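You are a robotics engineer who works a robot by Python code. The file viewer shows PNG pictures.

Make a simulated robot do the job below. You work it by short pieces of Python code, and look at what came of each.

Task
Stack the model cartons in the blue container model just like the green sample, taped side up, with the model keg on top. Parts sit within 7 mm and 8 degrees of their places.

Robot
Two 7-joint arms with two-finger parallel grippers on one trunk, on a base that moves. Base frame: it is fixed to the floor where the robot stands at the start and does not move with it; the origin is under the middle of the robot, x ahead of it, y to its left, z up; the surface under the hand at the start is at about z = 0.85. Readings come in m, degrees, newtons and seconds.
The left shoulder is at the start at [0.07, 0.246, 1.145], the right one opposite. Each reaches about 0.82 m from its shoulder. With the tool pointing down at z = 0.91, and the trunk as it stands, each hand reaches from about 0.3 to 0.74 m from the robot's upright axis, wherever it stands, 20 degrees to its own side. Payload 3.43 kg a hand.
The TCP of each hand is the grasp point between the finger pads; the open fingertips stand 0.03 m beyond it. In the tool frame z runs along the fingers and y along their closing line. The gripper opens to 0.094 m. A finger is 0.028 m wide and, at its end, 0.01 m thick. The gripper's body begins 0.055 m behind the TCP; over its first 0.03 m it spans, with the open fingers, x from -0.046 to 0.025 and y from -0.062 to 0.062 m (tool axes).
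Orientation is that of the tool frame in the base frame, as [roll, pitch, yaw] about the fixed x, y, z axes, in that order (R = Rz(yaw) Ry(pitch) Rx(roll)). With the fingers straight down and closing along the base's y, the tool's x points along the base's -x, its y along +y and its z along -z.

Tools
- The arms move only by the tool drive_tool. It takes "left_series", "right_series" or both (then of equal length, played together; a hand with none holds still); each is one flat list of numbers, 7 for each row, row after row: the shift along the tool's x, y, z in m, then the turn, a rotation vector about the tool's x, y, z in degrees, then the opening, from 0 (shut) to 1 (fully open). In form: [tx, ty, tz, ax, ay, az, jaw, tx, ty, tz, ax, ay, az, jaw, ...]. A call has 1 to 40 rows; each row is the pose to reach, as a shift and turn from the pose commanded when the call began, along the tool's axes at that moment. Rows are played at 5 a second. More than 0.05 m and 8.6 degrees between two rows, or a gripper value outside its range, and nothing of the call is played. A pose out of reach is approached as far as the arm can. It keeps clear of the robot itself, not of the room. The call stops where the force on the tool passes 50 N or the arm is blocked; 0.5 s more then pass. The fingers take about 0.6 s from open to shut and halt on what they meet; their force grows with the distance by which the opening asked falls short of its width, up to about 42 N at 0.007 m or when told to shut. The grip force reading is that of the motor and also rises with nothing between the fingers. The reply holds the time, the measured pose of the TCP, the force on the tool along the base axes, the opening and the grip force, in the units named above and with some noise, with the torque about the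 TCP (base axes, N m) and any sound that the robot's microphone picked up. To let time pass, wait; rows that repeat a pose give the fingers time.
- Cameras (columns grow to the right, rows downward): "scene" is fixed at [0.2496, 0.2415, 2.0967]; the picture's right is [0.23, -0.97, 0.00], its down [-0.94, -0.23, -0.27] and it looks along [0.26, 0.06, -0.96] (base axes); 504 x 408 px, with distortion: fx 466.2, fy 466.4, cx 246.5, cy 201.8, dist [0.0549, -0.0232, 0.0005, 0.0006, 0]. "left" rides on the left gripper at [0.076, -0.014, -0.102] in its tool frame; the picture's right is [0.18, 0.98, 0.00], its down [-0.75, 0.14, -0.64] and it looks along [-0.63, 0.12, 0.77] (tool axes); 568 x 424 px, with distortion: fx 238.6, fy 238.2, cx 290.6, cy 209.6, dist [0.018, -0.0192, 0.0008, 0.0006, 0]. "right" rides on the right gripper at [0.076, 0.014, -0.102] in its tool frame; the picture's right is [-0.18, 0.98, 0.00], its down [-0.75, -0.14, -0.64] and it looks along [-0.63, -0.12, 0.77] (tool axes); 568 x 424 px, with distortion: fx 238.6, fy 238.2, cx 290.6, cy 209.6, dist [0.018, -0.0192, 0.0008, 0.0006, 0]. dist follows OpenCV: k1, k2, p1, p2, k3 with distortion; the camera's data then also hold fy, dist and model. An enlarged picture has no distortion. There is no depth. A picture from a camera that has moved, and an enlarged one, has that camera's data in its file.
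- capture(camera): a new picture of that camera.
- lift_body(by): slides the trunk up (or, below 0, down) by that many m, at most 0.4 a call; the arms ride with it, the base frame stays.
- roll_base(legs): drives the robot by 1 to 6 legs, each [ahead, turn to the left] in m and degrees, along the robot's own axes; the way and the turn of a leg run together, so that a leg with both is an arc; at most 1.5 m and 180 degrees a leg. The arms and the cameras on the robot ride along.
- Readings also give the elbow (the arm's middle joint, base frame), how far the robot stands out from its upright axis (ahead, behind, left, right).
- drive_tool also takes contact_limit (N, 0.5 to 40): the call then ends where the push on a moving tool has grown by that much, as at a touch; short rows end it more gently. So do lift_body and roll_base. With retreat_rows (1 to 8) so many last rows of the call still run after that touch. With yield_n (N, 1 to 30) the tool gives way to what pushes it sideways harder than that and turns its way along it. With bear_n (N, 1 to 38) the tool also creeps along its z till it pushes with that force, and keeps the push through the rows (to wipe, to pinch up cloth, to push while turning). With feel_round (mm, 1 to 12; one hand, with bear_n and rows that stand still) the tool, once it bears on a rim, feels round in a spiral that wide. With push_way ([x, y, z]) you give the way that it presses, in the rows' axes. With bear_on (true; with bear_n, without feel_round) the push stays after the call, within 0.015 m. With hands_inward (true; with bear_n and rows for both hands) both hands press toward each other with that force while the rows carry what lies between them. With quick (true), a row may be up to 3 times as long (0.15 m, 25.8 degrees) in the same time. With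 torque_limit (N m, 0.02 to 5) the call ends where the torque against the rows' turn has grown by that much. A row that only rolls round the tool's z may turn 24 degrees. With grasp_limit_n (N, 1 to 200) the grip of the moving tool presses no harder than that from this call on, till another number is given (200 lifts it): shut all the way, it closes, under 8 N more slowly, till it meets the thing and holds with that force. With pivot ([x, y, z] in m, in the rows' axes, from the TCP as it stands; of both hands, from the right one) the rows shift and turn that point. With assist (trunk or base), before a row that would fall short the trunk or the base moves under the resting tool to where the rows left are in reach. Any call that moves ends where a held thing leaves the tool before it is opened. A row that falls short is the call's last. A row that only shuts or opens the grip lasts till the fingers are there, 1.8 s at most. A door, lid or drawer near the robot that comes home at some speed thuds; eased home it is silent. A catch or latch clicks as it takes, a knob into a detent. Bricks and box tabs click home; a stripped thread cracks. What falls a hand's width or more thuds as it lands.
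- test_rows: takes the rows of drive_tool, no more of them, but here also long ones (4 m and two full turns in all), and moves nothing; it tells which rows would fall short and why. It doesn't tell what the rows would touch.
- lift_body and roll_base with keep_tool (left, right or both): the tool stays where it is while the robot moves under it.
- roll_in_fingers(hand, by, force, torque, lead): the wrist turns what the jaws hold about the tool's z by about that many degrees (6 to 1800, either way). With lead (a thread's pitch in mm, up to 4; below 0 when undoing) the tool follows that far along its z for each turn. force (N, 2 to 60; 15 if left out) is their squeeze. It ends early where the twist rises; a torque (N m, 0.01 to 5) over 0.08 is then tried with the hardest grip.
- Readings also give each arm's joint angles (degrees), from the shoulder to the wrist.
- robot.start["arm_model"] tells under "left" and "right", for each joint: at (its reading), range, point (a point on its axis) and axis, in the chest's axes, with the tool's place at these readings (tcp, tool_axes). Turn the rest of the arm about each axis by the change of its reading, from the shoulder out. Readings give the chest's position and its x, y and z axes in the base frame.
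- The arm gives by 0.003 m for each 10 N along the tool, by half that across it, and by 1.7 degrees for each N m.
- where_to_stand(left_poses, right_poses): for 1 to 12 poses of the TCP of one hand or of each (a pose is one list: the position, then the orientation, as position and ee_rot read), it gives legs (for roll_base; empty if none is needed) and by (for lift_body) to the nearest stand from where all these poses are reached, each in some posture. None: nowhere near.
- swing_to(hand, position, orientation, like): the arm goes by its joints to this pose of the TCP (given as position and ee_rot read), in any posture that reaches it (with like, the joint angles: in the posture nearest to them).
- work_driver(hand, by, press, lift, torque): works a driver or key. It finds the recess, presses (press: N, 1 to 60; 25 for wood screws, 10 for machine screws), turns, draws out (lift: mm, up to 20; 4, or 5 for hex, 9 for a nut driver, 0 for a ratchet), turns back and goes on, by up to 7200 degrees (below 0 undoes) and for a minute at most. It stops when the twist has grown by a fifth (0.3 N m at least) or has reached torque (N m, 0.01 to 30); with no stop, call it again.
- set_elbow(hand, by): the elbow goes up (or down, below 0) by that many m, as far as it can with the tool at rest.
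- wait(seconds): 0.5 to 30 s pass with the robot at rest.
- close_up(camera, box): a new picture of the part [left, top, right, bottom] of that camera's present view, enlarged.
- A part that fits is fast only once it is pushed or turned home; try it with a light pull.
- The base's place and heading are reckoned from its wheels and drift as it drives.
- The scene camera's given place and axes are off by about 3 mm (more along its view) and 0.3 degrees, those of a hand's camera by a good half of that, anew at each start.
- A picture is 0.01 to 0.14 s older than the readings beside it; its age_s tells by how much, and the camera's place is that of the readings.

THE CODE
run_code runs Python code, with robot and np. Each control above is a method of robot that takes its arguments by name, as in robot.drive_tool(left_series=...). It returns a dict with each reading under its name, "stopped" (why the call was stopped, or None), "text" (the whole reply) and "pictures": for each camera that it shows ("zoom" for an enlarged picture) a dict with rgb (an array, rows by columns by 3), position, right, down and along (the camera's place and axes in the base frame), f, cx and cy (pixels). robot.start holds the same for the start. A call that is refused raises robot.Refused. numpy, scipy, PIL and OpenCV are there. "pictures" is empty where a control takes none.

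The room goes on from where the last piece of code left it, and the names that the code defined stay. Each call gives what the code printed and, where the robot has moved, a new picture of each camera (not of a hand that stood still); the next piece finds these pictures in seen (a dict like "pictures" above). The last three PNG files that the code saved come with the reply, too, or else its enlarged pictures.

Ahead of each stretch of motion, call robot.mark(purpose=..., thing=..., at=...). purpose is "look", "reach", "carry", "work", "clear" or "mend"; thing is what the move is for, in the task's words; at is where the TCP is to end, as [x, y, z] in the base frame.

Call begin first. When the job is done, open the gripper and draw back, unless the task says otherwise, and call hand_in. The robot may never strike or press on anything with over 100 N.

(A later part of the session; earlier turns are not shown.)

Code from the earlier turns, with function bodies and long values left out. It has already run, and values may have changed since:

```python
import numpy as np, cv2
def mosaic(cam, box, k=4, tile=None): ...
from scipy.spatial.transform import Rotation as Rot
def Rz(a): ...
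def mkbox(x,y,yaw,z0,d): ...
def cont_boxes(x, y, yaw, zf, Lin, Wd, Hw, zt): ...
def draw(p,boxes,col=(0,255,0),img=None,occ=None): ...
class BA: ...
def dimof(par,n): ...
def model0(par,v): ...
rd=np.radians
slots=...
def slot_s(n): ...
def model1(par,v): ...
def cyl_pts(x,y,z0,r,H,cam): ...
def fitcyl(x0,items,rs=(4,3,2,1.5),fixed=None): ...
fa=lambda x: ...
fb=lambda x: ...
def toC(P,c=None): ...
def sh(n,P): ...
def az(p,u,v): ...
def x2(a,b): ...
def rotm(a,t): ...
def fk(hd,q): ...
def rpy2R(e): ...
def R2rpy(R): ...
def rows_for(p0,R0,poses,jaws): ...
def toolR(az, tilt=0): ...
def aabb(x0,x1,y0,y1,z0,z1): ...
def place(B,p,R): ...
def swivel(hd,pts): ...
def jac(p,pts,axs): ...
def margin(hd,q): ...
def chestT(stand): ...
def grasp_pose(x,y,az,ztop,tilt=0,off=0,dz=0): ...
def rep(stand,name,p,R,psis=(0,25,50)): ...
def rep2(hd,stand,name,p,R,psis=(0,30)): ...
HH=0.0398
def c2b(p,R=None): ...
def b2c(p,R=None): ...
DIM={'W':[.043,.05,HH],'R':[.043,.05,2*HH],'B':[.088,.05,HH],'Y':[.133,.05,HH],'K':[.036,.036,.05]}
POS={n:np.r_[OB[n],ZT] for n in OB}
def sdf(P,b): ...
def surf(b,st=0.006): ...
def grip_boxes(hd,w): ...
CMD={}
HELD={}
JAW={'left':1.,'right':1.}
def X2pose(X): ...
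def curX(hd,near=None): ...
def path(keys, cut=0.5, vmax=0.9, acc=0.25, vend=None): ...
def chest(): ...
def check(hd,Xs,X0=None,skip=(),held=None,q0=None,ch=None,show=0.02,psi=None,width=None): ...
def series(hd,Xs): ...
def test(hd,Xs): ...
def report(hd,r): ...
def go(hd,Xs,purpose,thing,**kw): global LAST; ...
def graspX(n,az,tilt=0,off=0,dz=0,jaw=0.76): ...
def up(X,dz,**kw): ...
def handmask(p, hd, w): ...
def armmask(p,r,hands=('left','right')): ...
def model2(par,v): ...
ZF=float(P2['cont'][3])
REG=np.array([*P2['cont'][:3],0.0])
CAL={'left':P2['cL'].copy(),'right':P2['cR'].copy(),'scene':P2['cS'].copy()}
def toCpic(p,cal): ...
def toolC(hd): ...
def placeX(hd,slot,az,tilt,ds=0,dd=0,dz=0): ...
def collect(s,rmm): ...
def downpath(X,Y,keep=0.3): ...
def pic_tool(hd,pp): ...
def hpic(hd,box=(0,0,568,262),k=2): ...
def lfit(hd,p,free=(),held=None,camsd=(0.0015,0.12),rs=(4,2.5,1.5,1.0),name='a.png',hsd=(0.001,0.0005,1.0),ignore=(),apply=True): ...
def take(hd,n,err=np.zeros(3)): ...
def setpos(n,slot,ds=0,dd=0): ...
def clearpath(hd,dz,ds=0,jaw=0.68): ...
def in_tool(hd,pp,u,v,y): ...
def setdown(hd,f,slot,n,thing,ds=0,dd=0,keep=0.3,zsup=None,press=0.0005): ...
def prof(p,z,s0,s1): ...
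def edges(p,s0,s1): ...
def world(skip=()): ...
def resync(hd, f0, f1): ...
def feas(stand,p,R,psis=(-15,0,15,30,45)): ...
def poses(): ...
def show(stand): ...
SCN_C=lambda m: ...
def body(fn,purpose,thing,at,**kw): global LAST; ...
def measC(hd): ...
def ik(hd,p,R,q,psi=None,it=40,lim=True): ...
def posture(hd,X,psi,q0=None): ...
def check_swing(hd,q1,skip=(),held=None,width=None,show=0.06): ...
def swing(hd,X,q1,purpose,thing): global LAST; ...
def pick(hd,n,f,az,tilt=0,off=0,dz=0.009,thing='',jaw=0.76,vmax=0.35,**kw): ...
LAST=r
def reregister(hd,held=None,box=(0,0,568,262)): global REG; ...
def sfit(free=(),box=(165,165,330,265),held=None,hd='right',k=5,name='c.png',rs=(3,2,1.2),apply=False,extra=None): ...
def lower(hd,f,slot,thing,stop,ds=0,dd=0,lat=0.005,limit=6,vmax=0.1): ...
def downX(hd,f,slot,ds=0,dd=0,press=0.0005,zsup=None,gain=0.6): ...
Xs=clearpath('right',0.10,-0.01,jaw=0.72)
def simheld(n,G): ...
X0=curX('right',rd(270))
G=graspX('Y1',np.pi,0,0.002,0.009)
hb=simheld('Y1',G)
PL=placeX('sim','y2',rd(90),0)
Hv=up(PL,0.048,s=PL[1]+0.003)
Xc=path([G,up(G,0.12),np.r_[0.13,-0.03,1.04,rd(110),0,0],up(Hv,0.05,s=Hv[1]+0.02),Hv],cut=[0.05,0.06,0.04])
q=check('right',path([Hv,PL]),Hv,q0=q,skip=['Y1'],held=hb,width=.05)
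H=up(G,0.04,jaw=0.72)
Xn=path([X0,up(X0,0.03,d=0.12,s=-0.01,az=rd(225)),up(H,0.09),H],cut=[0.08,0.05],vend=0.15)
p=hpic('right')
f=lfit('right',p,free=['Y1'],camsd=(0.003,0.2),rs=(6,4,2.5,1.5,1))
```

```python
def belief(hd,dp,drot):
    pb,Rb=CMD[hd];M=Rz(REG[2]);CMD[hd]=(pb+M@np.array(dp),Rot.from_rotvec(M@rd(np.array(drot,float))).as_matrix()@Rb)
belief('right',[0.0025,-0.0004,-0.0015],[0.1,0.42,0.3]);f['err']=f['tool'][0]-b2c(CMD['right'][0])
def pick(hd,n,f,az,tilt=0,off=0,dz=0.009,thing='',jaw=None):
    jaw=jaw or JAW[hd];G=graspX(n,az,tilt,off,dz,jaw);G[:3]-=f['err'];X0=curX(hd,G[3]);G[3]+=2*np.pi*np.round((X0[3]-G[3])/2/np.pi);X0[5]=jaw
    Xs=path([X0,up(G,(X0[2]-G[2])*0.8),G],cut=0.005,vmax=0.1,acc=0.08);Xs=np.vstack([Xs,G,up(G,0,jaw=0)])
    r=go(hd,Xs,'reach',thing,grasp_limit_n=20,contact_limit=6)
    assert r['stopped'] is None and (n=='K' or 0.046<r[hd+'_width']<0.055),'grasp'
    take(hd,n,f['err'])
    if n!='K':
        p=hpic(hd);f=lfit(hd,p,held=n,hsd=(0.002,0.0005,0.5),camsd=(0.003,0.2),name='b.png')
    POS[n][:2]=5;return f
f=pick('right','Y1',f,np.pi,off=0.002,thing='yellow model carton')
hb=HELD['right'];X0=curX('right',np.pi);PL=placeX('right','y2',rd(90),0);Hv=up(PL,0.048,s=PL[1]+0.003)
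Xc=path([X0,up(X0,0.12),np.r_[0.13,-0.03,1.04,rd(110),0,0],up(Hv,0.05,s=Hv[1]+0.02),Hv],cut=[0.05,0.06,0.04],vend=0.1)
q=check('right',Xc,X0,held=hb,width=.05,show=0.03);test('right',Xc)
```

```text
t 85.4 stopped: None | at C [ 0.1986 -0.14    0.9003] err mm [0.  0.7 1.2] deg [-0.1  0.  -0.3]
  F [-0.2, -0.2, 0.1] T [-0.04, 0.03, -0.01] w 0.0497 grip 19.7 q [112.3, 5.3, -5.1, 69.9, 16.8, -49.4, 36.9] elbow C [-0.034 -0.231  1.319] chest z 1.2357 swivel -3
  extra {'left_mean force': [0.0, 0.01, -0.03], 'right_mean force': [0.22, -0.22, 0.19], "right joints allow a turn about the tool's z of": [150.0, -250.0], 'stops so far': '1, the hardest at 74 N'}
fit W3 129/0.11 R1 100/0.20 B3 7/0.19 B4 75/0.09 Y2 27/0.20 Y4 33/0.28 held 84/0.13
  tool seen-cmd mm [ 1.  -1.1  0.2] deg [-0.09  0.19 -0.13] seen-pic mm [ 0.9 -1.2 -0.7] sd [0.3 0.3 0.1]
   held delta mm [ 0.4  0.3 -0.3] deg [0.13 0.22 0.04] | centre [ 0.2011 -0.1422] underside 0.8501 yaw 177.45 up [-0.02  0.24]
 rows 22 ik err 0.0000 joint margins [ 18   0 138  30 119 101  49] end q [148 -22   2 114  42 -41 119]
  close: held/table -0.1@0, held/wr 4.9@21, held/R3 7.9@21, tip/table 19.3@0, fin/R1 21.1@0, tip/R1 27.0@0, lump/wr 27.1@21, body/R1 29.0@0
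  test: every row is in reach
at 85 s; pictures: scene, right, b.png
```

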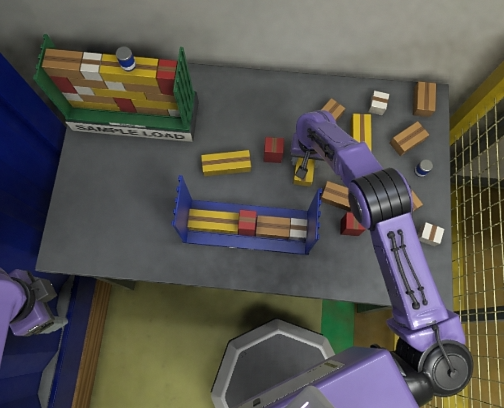

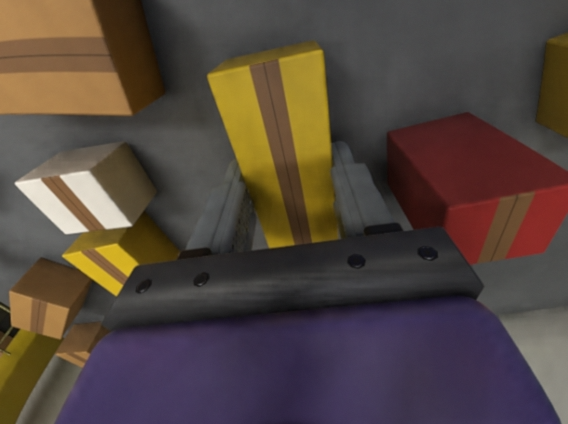

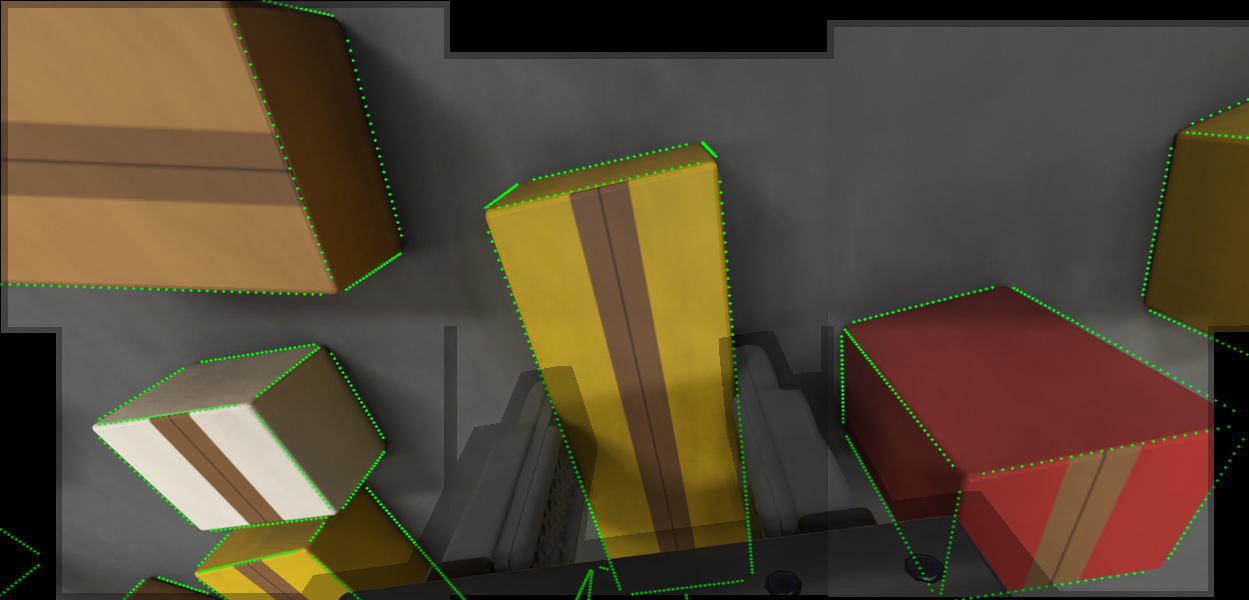

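```python
Hv=up(PL,0.049,s=PL[1]+0.005)
Xc=path([X0,up(X0,0.12),np.r_[0.13,-0.03,1.05,rd(110),0,0],up(Hv,0.05,s=Hv[1]+0.02),Hv],cut=[0.05,0.06,0.04],vend=0.1)
r=go('right',Xc,'carry','yellow model carton')
p=hpic('right');f=lfit('right',p,held='Y1',camsd=(0.003,0.2));sp=sfit([],held=f['box'])
```

```text
t 90.0 stopped: None | at C [ 0.0024 -0.0809  0.9989] err mm [ 2.1  2.4 -0.6] deg [-0.1  -0.2   0.03]
  F [0.2, -1.0, -0.6] T [-0.03, 0.0, -0.01] w 0.0495 grip 20.0 q [146.9, -11.8, 7.5, 113.4, 20.0, -37.7, 134.5] elbow C [-0.163 -0.202  1.456] chest z 1.2348 swivel -6
  extra {"right joints allow a turn about the tool's z of": [20.0, -360.0], 'stops so far': '1, the hardest at 74 N'}
fit fl 57/0.32 W3 21/0.30 R1 38/0.10 R3 15/0.02 B1 6/0.16 B4 23/0.23 Y2 69/0.24 held 86/0.19
  tool seen-cmd mm [ 1.4 -2.  -0.7] deg [-0.12 -0.2   0.22] seen-pic mm [ 0.3 -3.5 -1.4] sd [0.3 0.4 0.4]
   held delta mm [-0.1  0.2 -0.2] deg [ 0.33 -0.26 -0.11] | centre [ 0.0013 -0.0872] underside 0.9495 yaw 90.15 up [0.27 0.08]
scene fit wl 114/0.21 wr 24/0.29 fl 35/0.11 W1 5/0.04 R1 18/0.15 R3 39/0.09 B6 35/0.08 Y3 69/0.08 Y4 79/0.22 held 33/0.14
   held off by mm [0.1 0.5] deg 0.17 sd [0.6 0.2]
at 90 s; pictures: scene, right, a.png, c.png
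```

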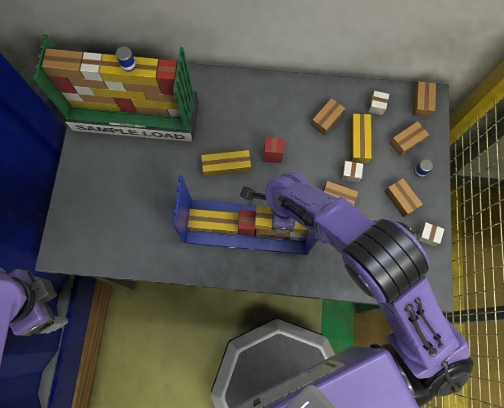

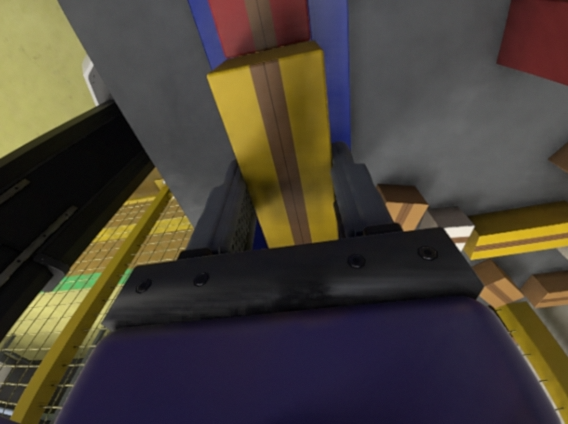

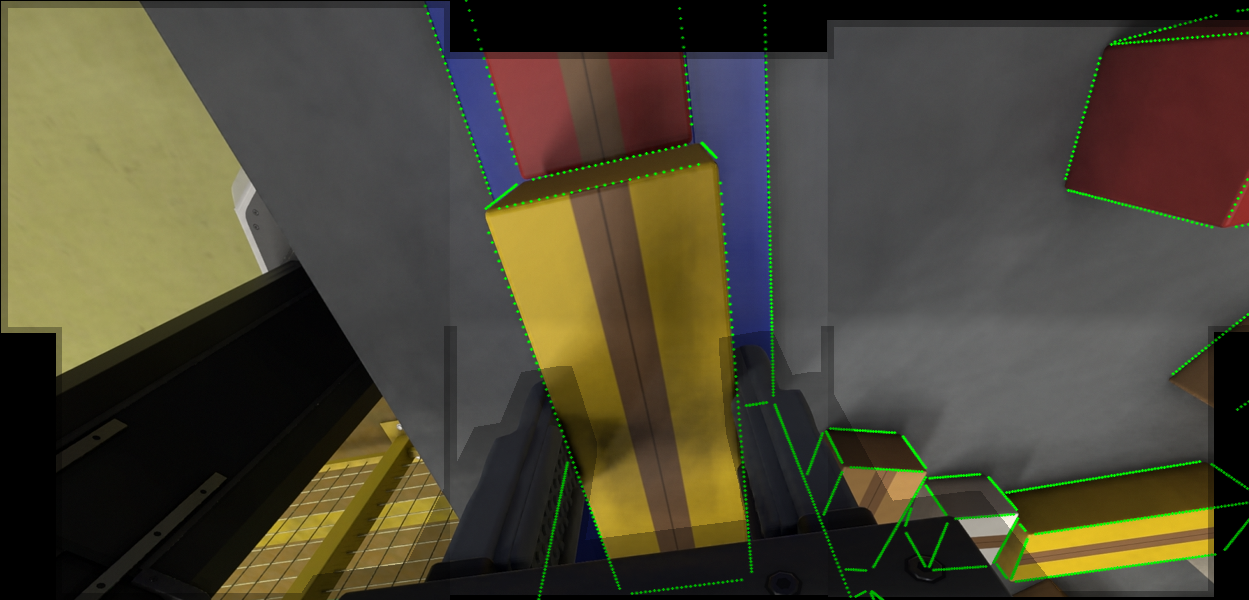

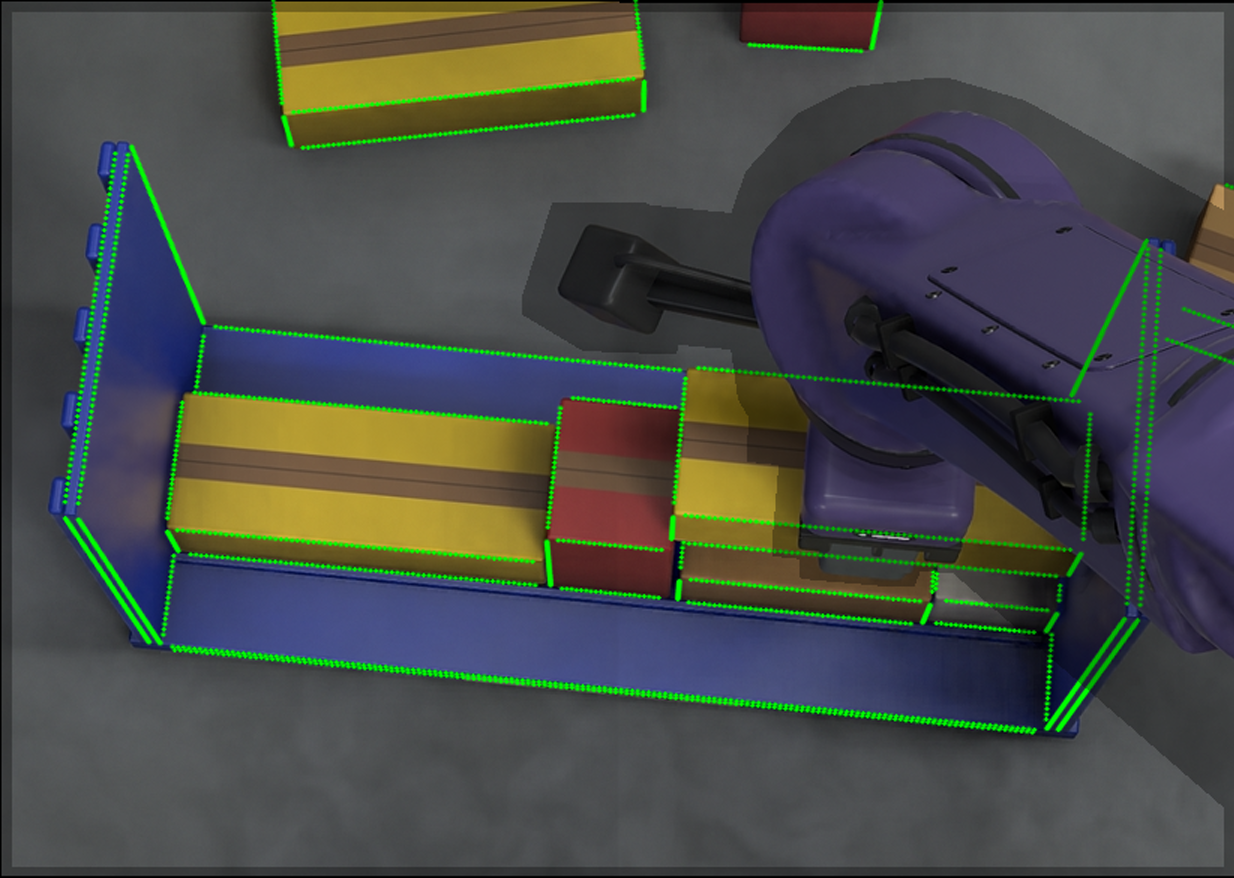

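```python
f['box']=(f['box'][0]+[0,0.0003,0],*f['box'][1:]);f0=f
r=lower('right',f,'y2','yellow model carton',-0.0006,ds=-0.0002,dd=-0.0003,lat=0.002)
p=hpic('right');f=lfit('right',p,held='Y1',camsd=(0.003,0.2))
```

```text
shift mm [ -1.6  -3.4 -48.7] turn [-0.09 -0.05]
14
t 93.0 stopped: None | at C [-0.0011 -0.0845  0.951 ] err mm [0.3 2.2 0.2] deg [-0.15 -0.2   0.12]
  F [1.0, -0.6, -1.5] T [0.04, -0.04, 0.02] w 0.0495 grip 20.5 q [139.3, -12.6, 6.6, 112.5, 19.1, -30.0, 131.3] elbow C [-0.142 -0.181  1.428] chest z 1.2348 swivel -5
  extra {"right joints allow a turn about the tool's z of": [20.0, -360.0], 'stops so far': '1, the hardest at 74 N'}
fit fl 75/0.15 W3 16/0.21 R1 11/0.11 R3 32/0.07 B4 10/0.77 Y2 30/0.26 held 45/0.04
  tool seen-cmd mm [-0.6  1.1  0.3] deg [-0.37 -0.28 -0.01] seen-pic mm [-0.9 -0.7 -1.5] sd [0.3 0.3 0.3]
   held delta mm [0.2 0.1 0. ] deg [ 0.    0.12 -0.19] | centre [-0.0023 -0.0873] underside 0.9018 yaw 89.64 up [0.19 0.4 ]
at 93 s; pictures: scene, right, a.png
```

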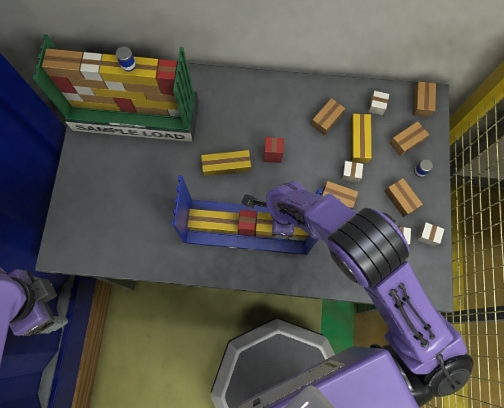

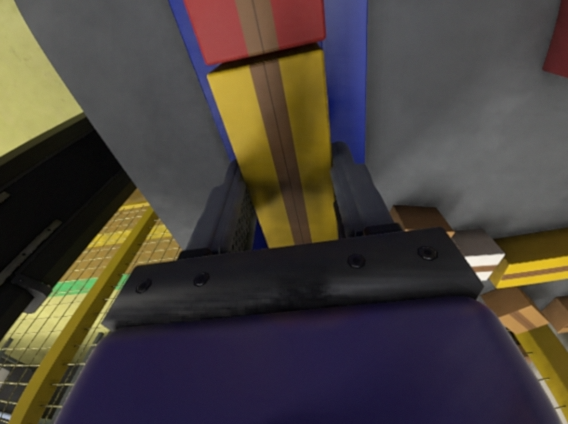

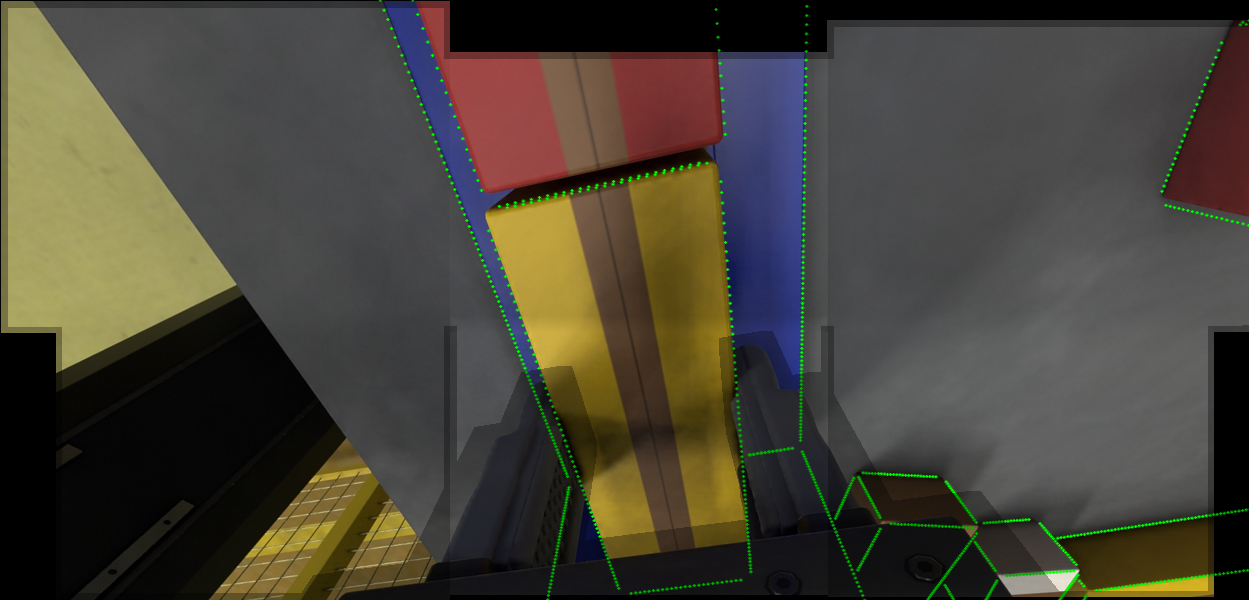

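```python
ERR={'left':np.zeros(3),'right':f0['err'].copy()}
def hpic(hd,box=(0,0,568,262),k=2):
    m=handmask(mosaic(hd,list(box),k),hd,LAST[hd+'_width']);q=toCpic(m,CAL[hd]);pt,Rt=b2c(*pic_tool(hd,m))
    sh_=b2c(CMD[hd][0])+ERR[hd]-pt;q['position']=q['position']+sh_;q['tool']=(pt+sh_,Rt);q['raw']=m;return q
def look(hd,**kw):
    kw.setdefault('camsd',(0.002,0.15));f=lfit(hd,hpic(hd),**kw);ERR[hd]=f['err'].copy();return f
f=look('right',held='Y1',rs=(2.5,1.5,1.0));sp=sfit([],held=f['box'])
```

```text
fit fl 75/0.15 W3 17/0.38 R1 16/0.24 R3 30/0.03 B4 11/0.04 Y2 30/0.27 held 49/0.05
  tool seen-cmd mm [-0.3 -1.5 -0. ] deg [-0.18 -0.26  0.2 ] seen-pic mm [-1.7  0.5  0.7] sd [0.3 0.3 0.3]
   held delta mm [-0. -0.  0.] deg [0.04 0.02 0.01] | centre [-0.002  -0.0899] underside 0.9015 yaw 89.86 up [0.24 0.22]
scene fit wl 114/0.24 wr 19/0.20 fl 24/0.08 R1 18/0.13 R3 34/0.07 B6 8/0.22 Y3 69/0.08 Y4 79/0.23 held 33/0.08
   held off by mm [ 0.1 -0.1] deg 0.14 sd [0.6 0.2]
at 93 s; pictures: a.png, c.png
```

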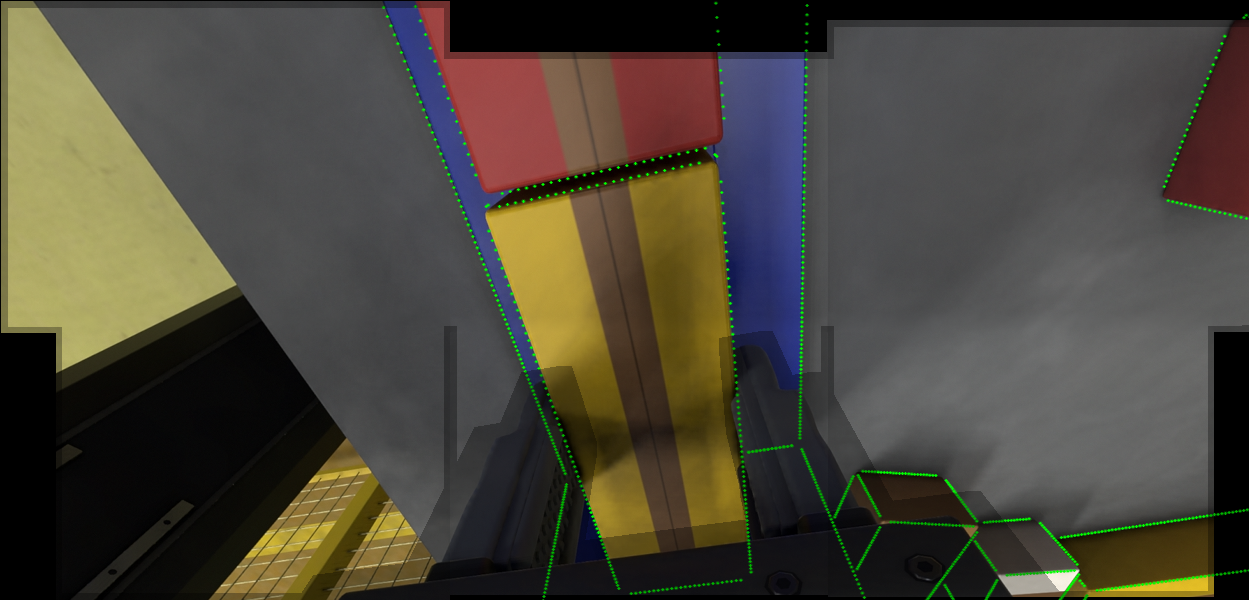

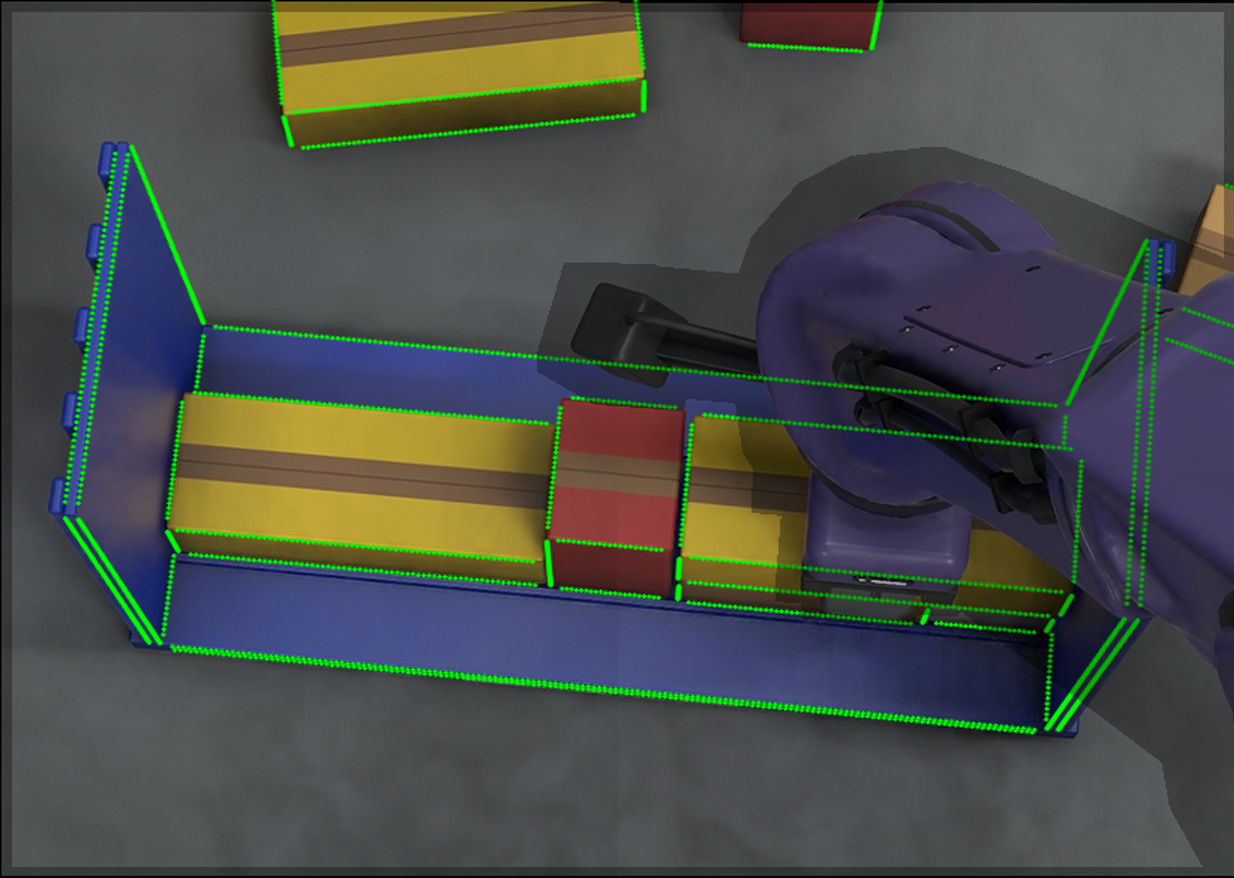

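```python
def release(hd,n,slot,f,thing,dz=0.06,ds=0.0,jaw=0.72):
    c=f['box'][0];setpos(n,slot,c[1]-slot_s(slot),c[0])
    r=go(hd,clearpath(hd,dz,ds,jaw),'clear',thing);assert r['stopped'] is None
    return look(hd,free=[n],rs=(2.5,1.5,1.0),name='b.png')
f=release('right','Y1','y2',f,'yellow model carton',0.06,0.004)
X0=curX('right',rd(90))
G=graspX('W3',np.pi,rd(22),0.001,0.007,0.72);H=up(G,0.04)
Xn=path([X0,up(X0,0.025,d=0.17,s=-0.09,az=rd(130),tilt=rd(5)),up(H,0.07,d=H[0]+0.01),H],cut=[0.08,0.05],vend=0.15)
q=check('right',Xn,X0,show=0.03);test('right',Xn);q=check('right',path([H,G]),H,q0=q)
hb=simheld('W3',G);PL=placeX('sim','w2',rd(270),rd(22));Hv=up(PL,0.008,s=PL[1]-0.004)
Xc=path([G,up(G,0.13),np.r_[0.17,-0.08,1.06,rd(215),rd(22),0],up(Hv,0.08,s=Hv[1]-0.035),Hv],cut=[0.06,0.1,0.05])
q=check('right',Xc,G,q0=q,skip=['W3'],held=hb,width=.05,show=0.03);q=check('right',path([Hv,PL]),Hv,q0=q,skip=['W3'],held=hb,width=.05)
```

```text
t 94.9 stopped: None | at C [-0.0003 -0.0811  1.0123] err mm [1.1 1.7 1.5] deg [ 0.05 -0.1  -0.48]
  F [0.4, -0.2, 0.6] T [0.0, 0.02, 0.0] w 0.0673 grip 0.1 q [149.2, -12.3, 7.6, 114.0, 21.8, -39.6, 134.8] elbow C [-0.176 -0.205  1.463] chest z 1.2348 swivel -7
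  extra {"right joints allow a turn about the tool's z of": [20.0, -360.0], 'stops so far': '1, the hardest at 74 N'}
fit wr 40/0.04 fl 59/0.17 W3 21/0.44 R1 50/0.25 R3 31/0.11 B1 10/0.06 B4 6/0.26 Y1 124/0.09 Y2 75/0.26
  tool seen-cmd mm [ 0.6 -1.5  0.7] deg [-0.16 -0.24 -0.28] seen-pic mm [0.9 0.1 0.7] sd [0.3 0.3 0.2]
   Y1 moved mm [ 0.2 -0.1] deg -0.1 now [-0.0018 -0.0899] 89.9 sd [0.1 0.2]
 rows 19 ik err 0.0000 joint margins [ 21  11 132  30 125 108  38] end q [133  10 -15 108 -39  -4  59]
  close: cam/wr 15.8@13, tip/W3 16.5@18, lump/wr 27.7@3, strut/wr 28.9@13
  test: every row is in reach
 rows 5 ik err 0.0000 joint margins [ 37  31 131  36 125 160 112] end q [125   8 -16 105 -39   1  60]
  close: tip/W3 8.8@2, fin/W3 8.9@4, tip/table 13.7@4
 rows 21 ik err 0.0000 joint margins [ 21  30 104  32 119 125 112] end q [112   7  42  85 -45 -35   4]
  close: held/table 0.0@0, held/wl 6.0@20, held/Y3 8.0@20, tip/wl 10.3@20, held/Y2 13.2@0, lump/wl 13.6@20, tip/table 13.7@0, fin/wl 20.1@20, tip/Y2 20.9@0, cam/R2 21.2@0, tip/Y3 21.7@20, fin/B4 25.8@0, cam/wr 29.3@7, tip/B4 29.7@0
 rows 3 ik err 0.0000 joint margins [ 58  29 105  59 119 129 168] end q [111   6  42  83 -45 -35   4]
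  close: held/Y3 0.0@2, held/wl 2.0@2, tip/wl 6.3@2, lump/wl 9.6@2, tip/Y3 13.7@2, fin/wl 16.1@2
at 95 s; pictures: scene, right, b.png
```

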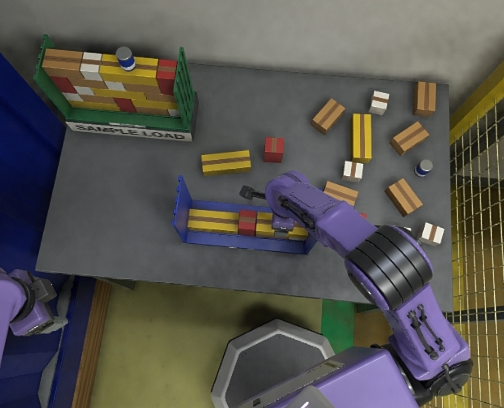

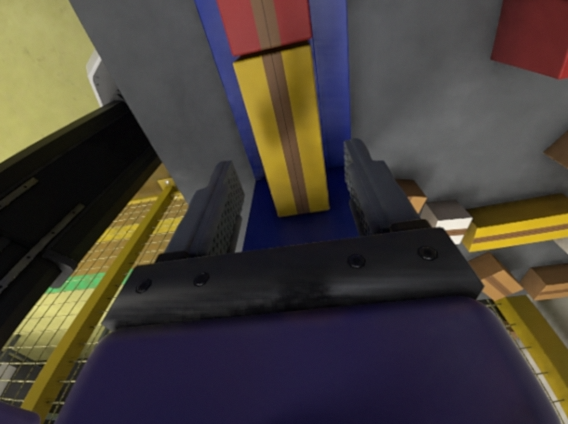

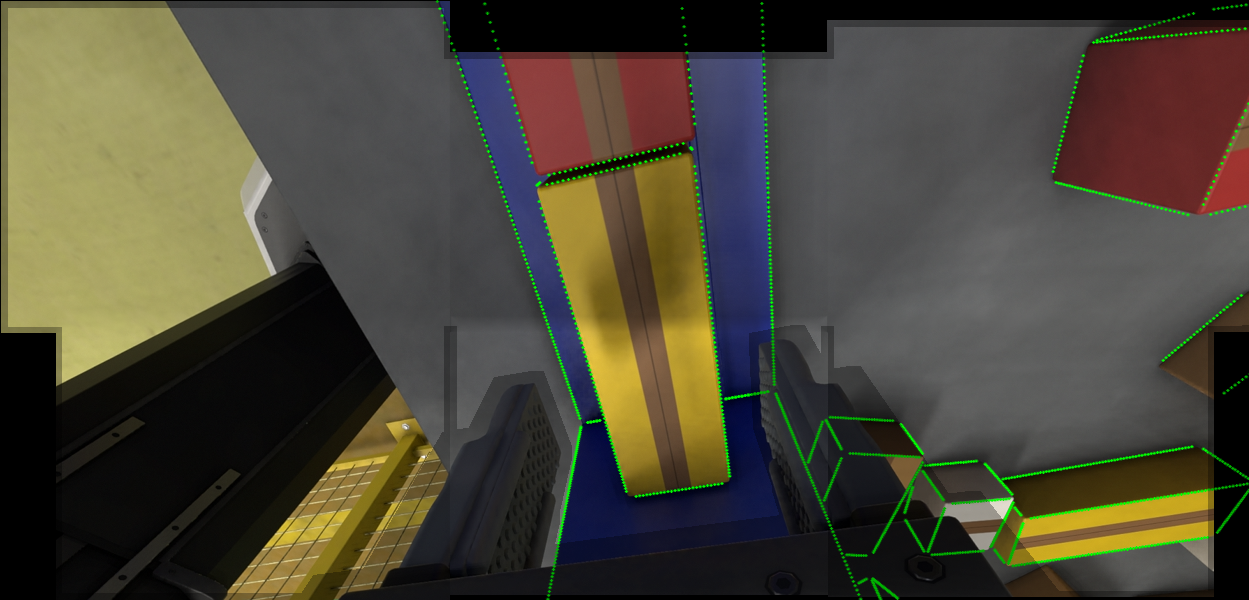

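```python
Xn=path([X0,up(X0,0.05,d=0.19,s=-0.08,az=rd(130),tilt=rd(3)),up(H,0.09,d=H[0]+0.02),H],cut=[0.08,0.05],vend=0.15)
q=check('right',Xn,X0,show=0.04);test('right',Xn)
r=go('right',Xn,'reach','white model carton')
f=look('right',free=['W3'],rs=(6,4,2.5,1.5,1))
```

```text
rows 19 ik err 0.0000 joint margins [ 21  11 132  30 125 101  38] end q [133  10 -15 108 -39  -4  60]
  close: tip/W3 16.5@18, lump/wr 29.6@1, tip/Y2 32.9@18, cam/wr 36.8@13
  test: every row is in reach
t 98.9 stopped: None | at C [ 0.1735 -0.2709  0.9398] err mm [-0.6  2.3  3.3] deg [-0.29 -0.18 -0.27]
  F [0.1, 0.8, -0.3] T [-0.02, -0.04, 0.0] w 0.0673 grip 0.0 q [133.2, 9.4, -15.4, 108.7, -38.7, -4.3, 59.5] elbow C [-0.063 -0.278  1.408] chest z 1.2342 swivel -5
  extra {"right joints allow a turn about the tool's z of": [220.0, -270.0], 'stops so far': '1, the hardest at 74 N'}
fit W2 8/0.44 W3 102/0.07 R1 17/0.27 B1 18/0.40 B3 24/0.07 B4 43/0.07 B5 62/0.10 Y2 93/0.10
  tool seen-cmd mm [ 0.5 -0.7  3.1] deg [-0.16 -0.16 -0.03] seen-pic mm [-0.   0.7  2.4] sd [0.3 0.2 0.2]
   W3 moved mm [0.1 0.2] deg -0.1 now [ 0.1812 -0.2736] -4.7 sd [0.2 0.2]
at 99 s; pictures: scene, right, a.png
```

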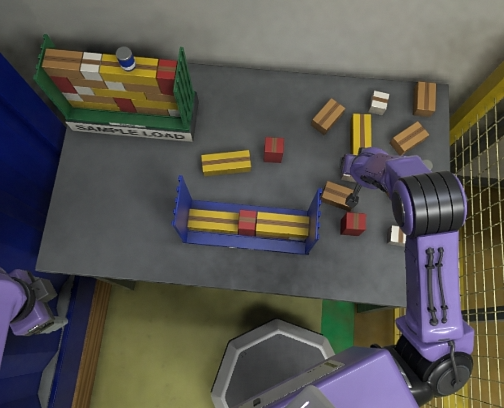

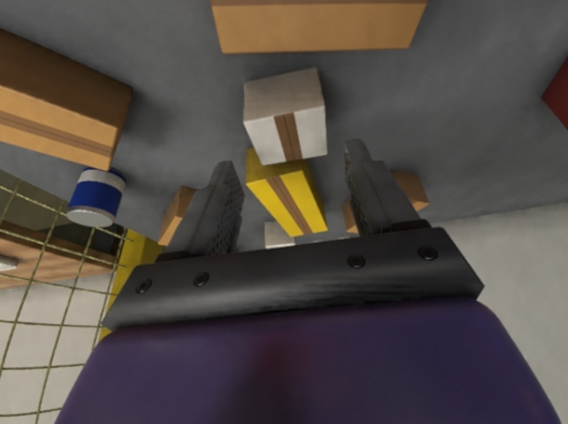

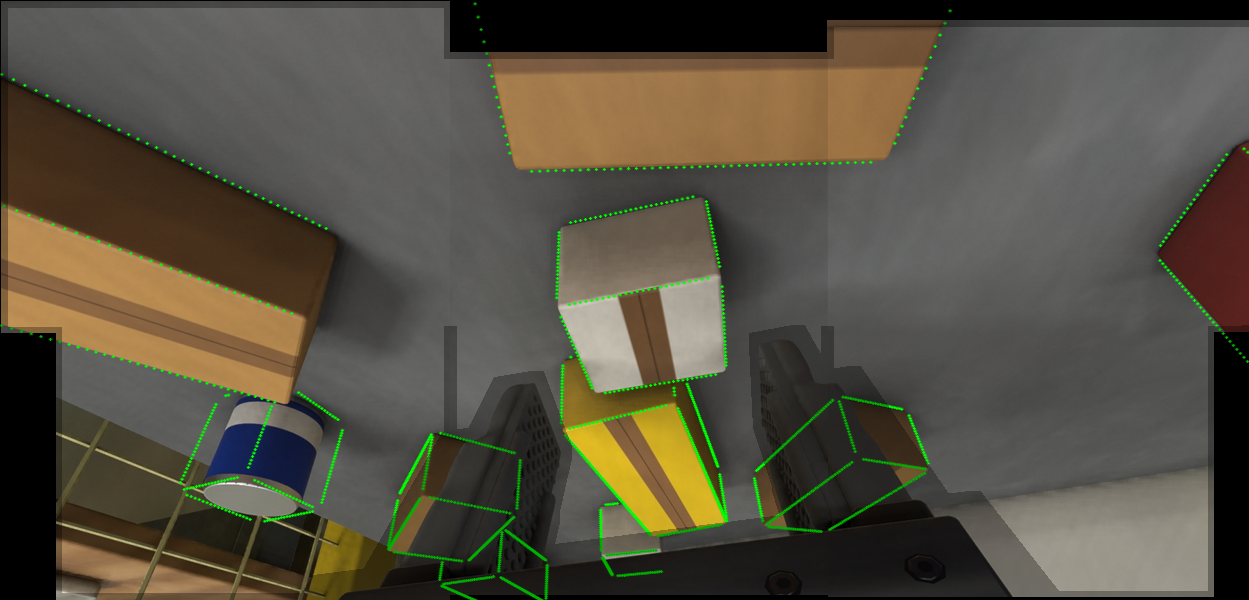

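```python
def pick(hd,n,f,az,tilt=0,off=0,dz=0.009,thing='',jaw=None):
    jaw=jaw or JAW[hd];G=graspX(n,az,tilt,off,dz,jaw);G[:3]-=f['err'];X0=curX(hd,G[3]);G[3]+=2*np.pi*np.round((X0[3]-G[3])/2/np.pi);X0[5]=jaw
    Xs=path([X0,up(G,(X0[2]-G[2])*0.8),G],cut=0.005,vmax=0.1,acc=0.08);Xs=np.vstack([Xs,G,up(G,0,jaw=0)])
    r=go(hd,Xs,'reach',thing,grasp_limit_n=20,contact_limit=6)
    assert r['stopped'] is None and (n=='K' or 0.046<r[hd+'_width']<0.055),'grasp'
    take(hd,n,f['err'])
    if n!='K': f=look(hd,held=n,hsd=(0.002,0.0015,0.5),name='b.png')
    POS[n][:2]=5;return f
f=pick('right','W3',f,np.pi,rd(22),0.001,0.010,'white model carton')
hb=HELD['right'];X0=curX('right',np.pi);PL=placeX('right','w2',rd(270),rd(22));Hv=up(PL,0.010,s=PL[1]-0.006)
Xc=path([X0,up(X0,0.15,d=X0[0]+0.0),np.r_[0.18,-0.07,1.07,rd(215),rd(22),0],up(Hv,0.08,s=Hv[1]-0.035),Hv],cut=[0.06,0.1,0.05],vend=0.1)
q=check('right',Xc,X0,held=hb,width=.05,show=0.035);test('right',Xc)
```

```text
t 102.7 stopped: stopped in row 12 (right hand): the force on the tool changed by as much as was asked; the commanded pose now lies on the row's line, as far along as the tool got | at C [ 0.1724 -0.2695  0.8988] err mm [-1.3  2.7  2.4] deg [-0.29 -0.18 -0.21]
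  F [1.0, -0.8, 3.6] T [-0.01, 0.01, -0.01] w 0.0497 grip 16.4 q [125.0, 7.1, -16.0, 105.3, -37.7, 1.2, 59.4] elbow C [-0.048 -0.257  1.376] chest z 1.2342 swivel -10
  extra {'left_mean force': [-0.31, -0.03, -0.26], 'right_mean force': [-0.13, 0.24, 0.21], "right joints allow a turn about the tool's z of": [280.0, -280.0], 'stops so far': '1, the hardest at 74 N', 'stopped in row 12 (right hand)': "the force on the tool changed by as much as was asked; the commanded pose now lies on the row's line, as far along as the tool got"}
Traceback (most recent call last):
  File "code67", line 10, in <module>
    f=pick('right','W3',f,np.pi,rd(22),0.001,0.010,'white model carton')
  File "code67", line 6, in pick
    assert r['stopped'] is None and (n=='K' or 0.046<r[hd+'_width']<0.055),'grasp'
           ^^^^^^^^^^^^^^^^^^^^^^^^^^^^^^^^^^^^^^^^^^^^^^^^^^^^^^^^^^^^^^^
AssertionError: grasp
at 103 s; pictures: scene, right
```

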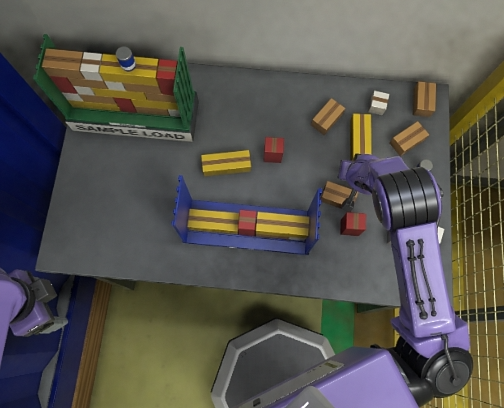

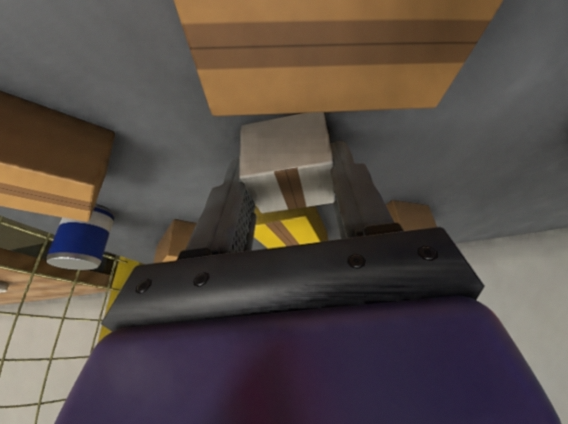

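```python
def pick(hd,n,f,az,tilt=0,off=0,dz=0.009,thing='',jaw=None):
    jaw=jaw or JAW[hd];G=graspX(n,az,tilt,off,dz,jaw);G[:3]-=f['err'];X0=curX(hd,G[3]);G[3]+=2*np.pi*np.round((X0[3]-G[3])/2/np.pi);X0[5]=jaw
    Xs=path([X0,up(G,(X0[2]-G[2])*0.8),G],cut=0.005,vmax=0.1,acc=0.08);Xs=np.vstack([Xs,G,up(G,0,jaw=0)])
    r=go(hd,Xs,'reach',thing,grasp_limit_n=20,contact_limit=8)
    assert (r['stopped'] is None or 'row %d '%len(Xs) in r['stopped']) and (n=='K' or 0.046<r[hd+'_width']<0.055),'grasp'
    take(hd,n,f['err'])
    if n!='K': f=look(hd,held=n,hsd=(0.002,0.0015,0.5),name='b.png')
    POS[n][:2]=5;return f
take('right','W3',f['err']);f=look('right',held='W3',hsd=(0.002,0.0015,0.5),name='b.png');POS['W3'][:2]=5
hb=HELD['right'];X0=curX('right',np.pi);PL=placeX('right','w2',rd(270),rd(22));Hv=up(PL,0.010,s=PL[1]-0.006)
Xc=path([X0,up(X0,0.15,d=X0[0]+0.0),np.r_[0.18,-0.07,1.07,rd(215),rd(22),0],up(Hv,0.08,s=Hv[1]-0.035),Hv],cut=[0.06,0.1,0.05],vend=0.1)
q=check('right',Xc,X0,held=hb,width=.05,show=0.035);test('right',Xc)
```

```text
fit B1 11/0.04 B3 25/0.06 B4 56/0.06 B5 43/0.10 Y2 44/0.23 held 43/0.11
  tool seen-cmd mm [ 0.5 -0.4  2.7] deg [-0.06 -0.23  0.07] seen-pic mm [-0.1  0.3 -0.4] sd [0.2 0.2 0.3]
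   held delta mm [0.8 0.3 0.6] deg [0.05 0.32 0.05] | centre [ 0.1805 -0.2734] underside 0.8500 yaw 175.44 up [-0.54  0.14]
 rows 24 ik err 0.0000 joint margins [ 19  30 104  32 120 124 113] end q [113   7  42  85 -44 -35   3]
  close: held/table -2.6@0, held/wl 7.9@23, held/Y3 9.9@23, tip/wl 11.5@23, tip/table 13.6@0, held/Y2 14.3@1, lump/wl 14.8@23, cam/R2 20.9@0, fin/wl 21.3@23, tip/Y2 21.4@0, fin/B4 25.1@0, tip/Y3 26.1@23, held/B4 28.6@0, tip/B4 29.1@0, body/wl 32.2@23, fin/Y2 33.6@0
  test: every row is in reach
at 103 s; pictures: scene, b.png
```

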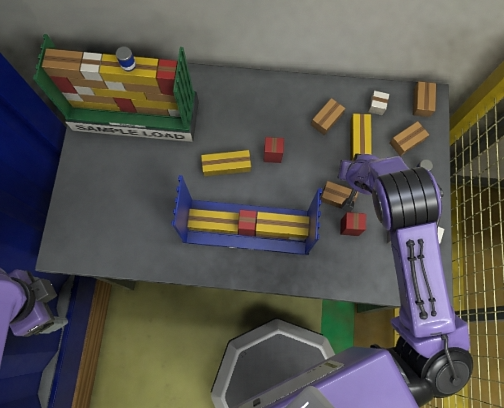

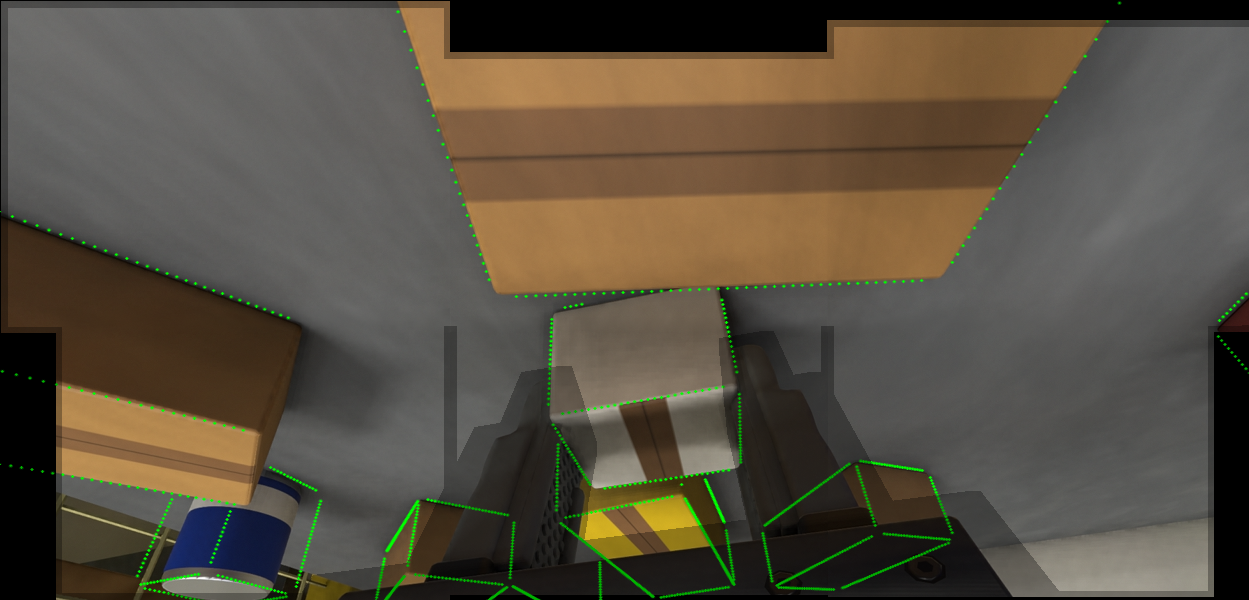

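```python
r=go('right',Xc,'carry','white model carton');ERR['right']=np.array([0.001,-0.0005,0.0005])
f=look('right',held='W3',rs=(4,2.5,1.5,1));sp=sfit([],held=f['box'])
```

```text
t 107.8 stopped: None | at C [-0.0022  0.1249  0.9607] err mm [-2.   2.1  0.1] deg [-0.2  -0.09 -0.21]
  F [-0.3, 0.7, -0.4] T [0.0, -0.05, 0.03] w 0.0493 grip 20.1 q [114.1, 5.8, 41.0, 84.9, -42.2, -34.5, 2.8] elbow C [-0.047 -0.215  1.332] chest z 1.2337 swivel 40
  extra {"right joints allow a turn about the tool's z of": [200.0, -190.0], 'stops so far': '1, the hardest at 74 N'}
fit wl 40/0.09 fl 61/0.25 Y3 42/0.06 Y4 62/0.15 held 60/0.20
  tool seen-cmd mm [-1.8  1.2 -0.1] deg [-0.22 -0.26  0.01] seen-pic mm [-2.8  1.7 -0.6] sd [0.3 0.4 0.4]
   held delta mm [-0.4  0.  -0. ] deg [ 0.1   0.5  -0.13] | centre [-0.0016  0.1304] underside 0.9112 yaw -90.06 up [-0.41 -0.6 ]
scene fit wl 98/0.19 wr 52/0.22 W1 4/0.53 R1 18/0.23 R3 24/0.06 B6 10/0.26 Y1 72/0.11 Y3 10/0.17 Y4 53/0.24 held 5/0.06
   held off by mm [0.9 0.1] deg -0.16 sd [1.5 0.6]
at 108 s; pictures: scene, right, a.png, c.png
```

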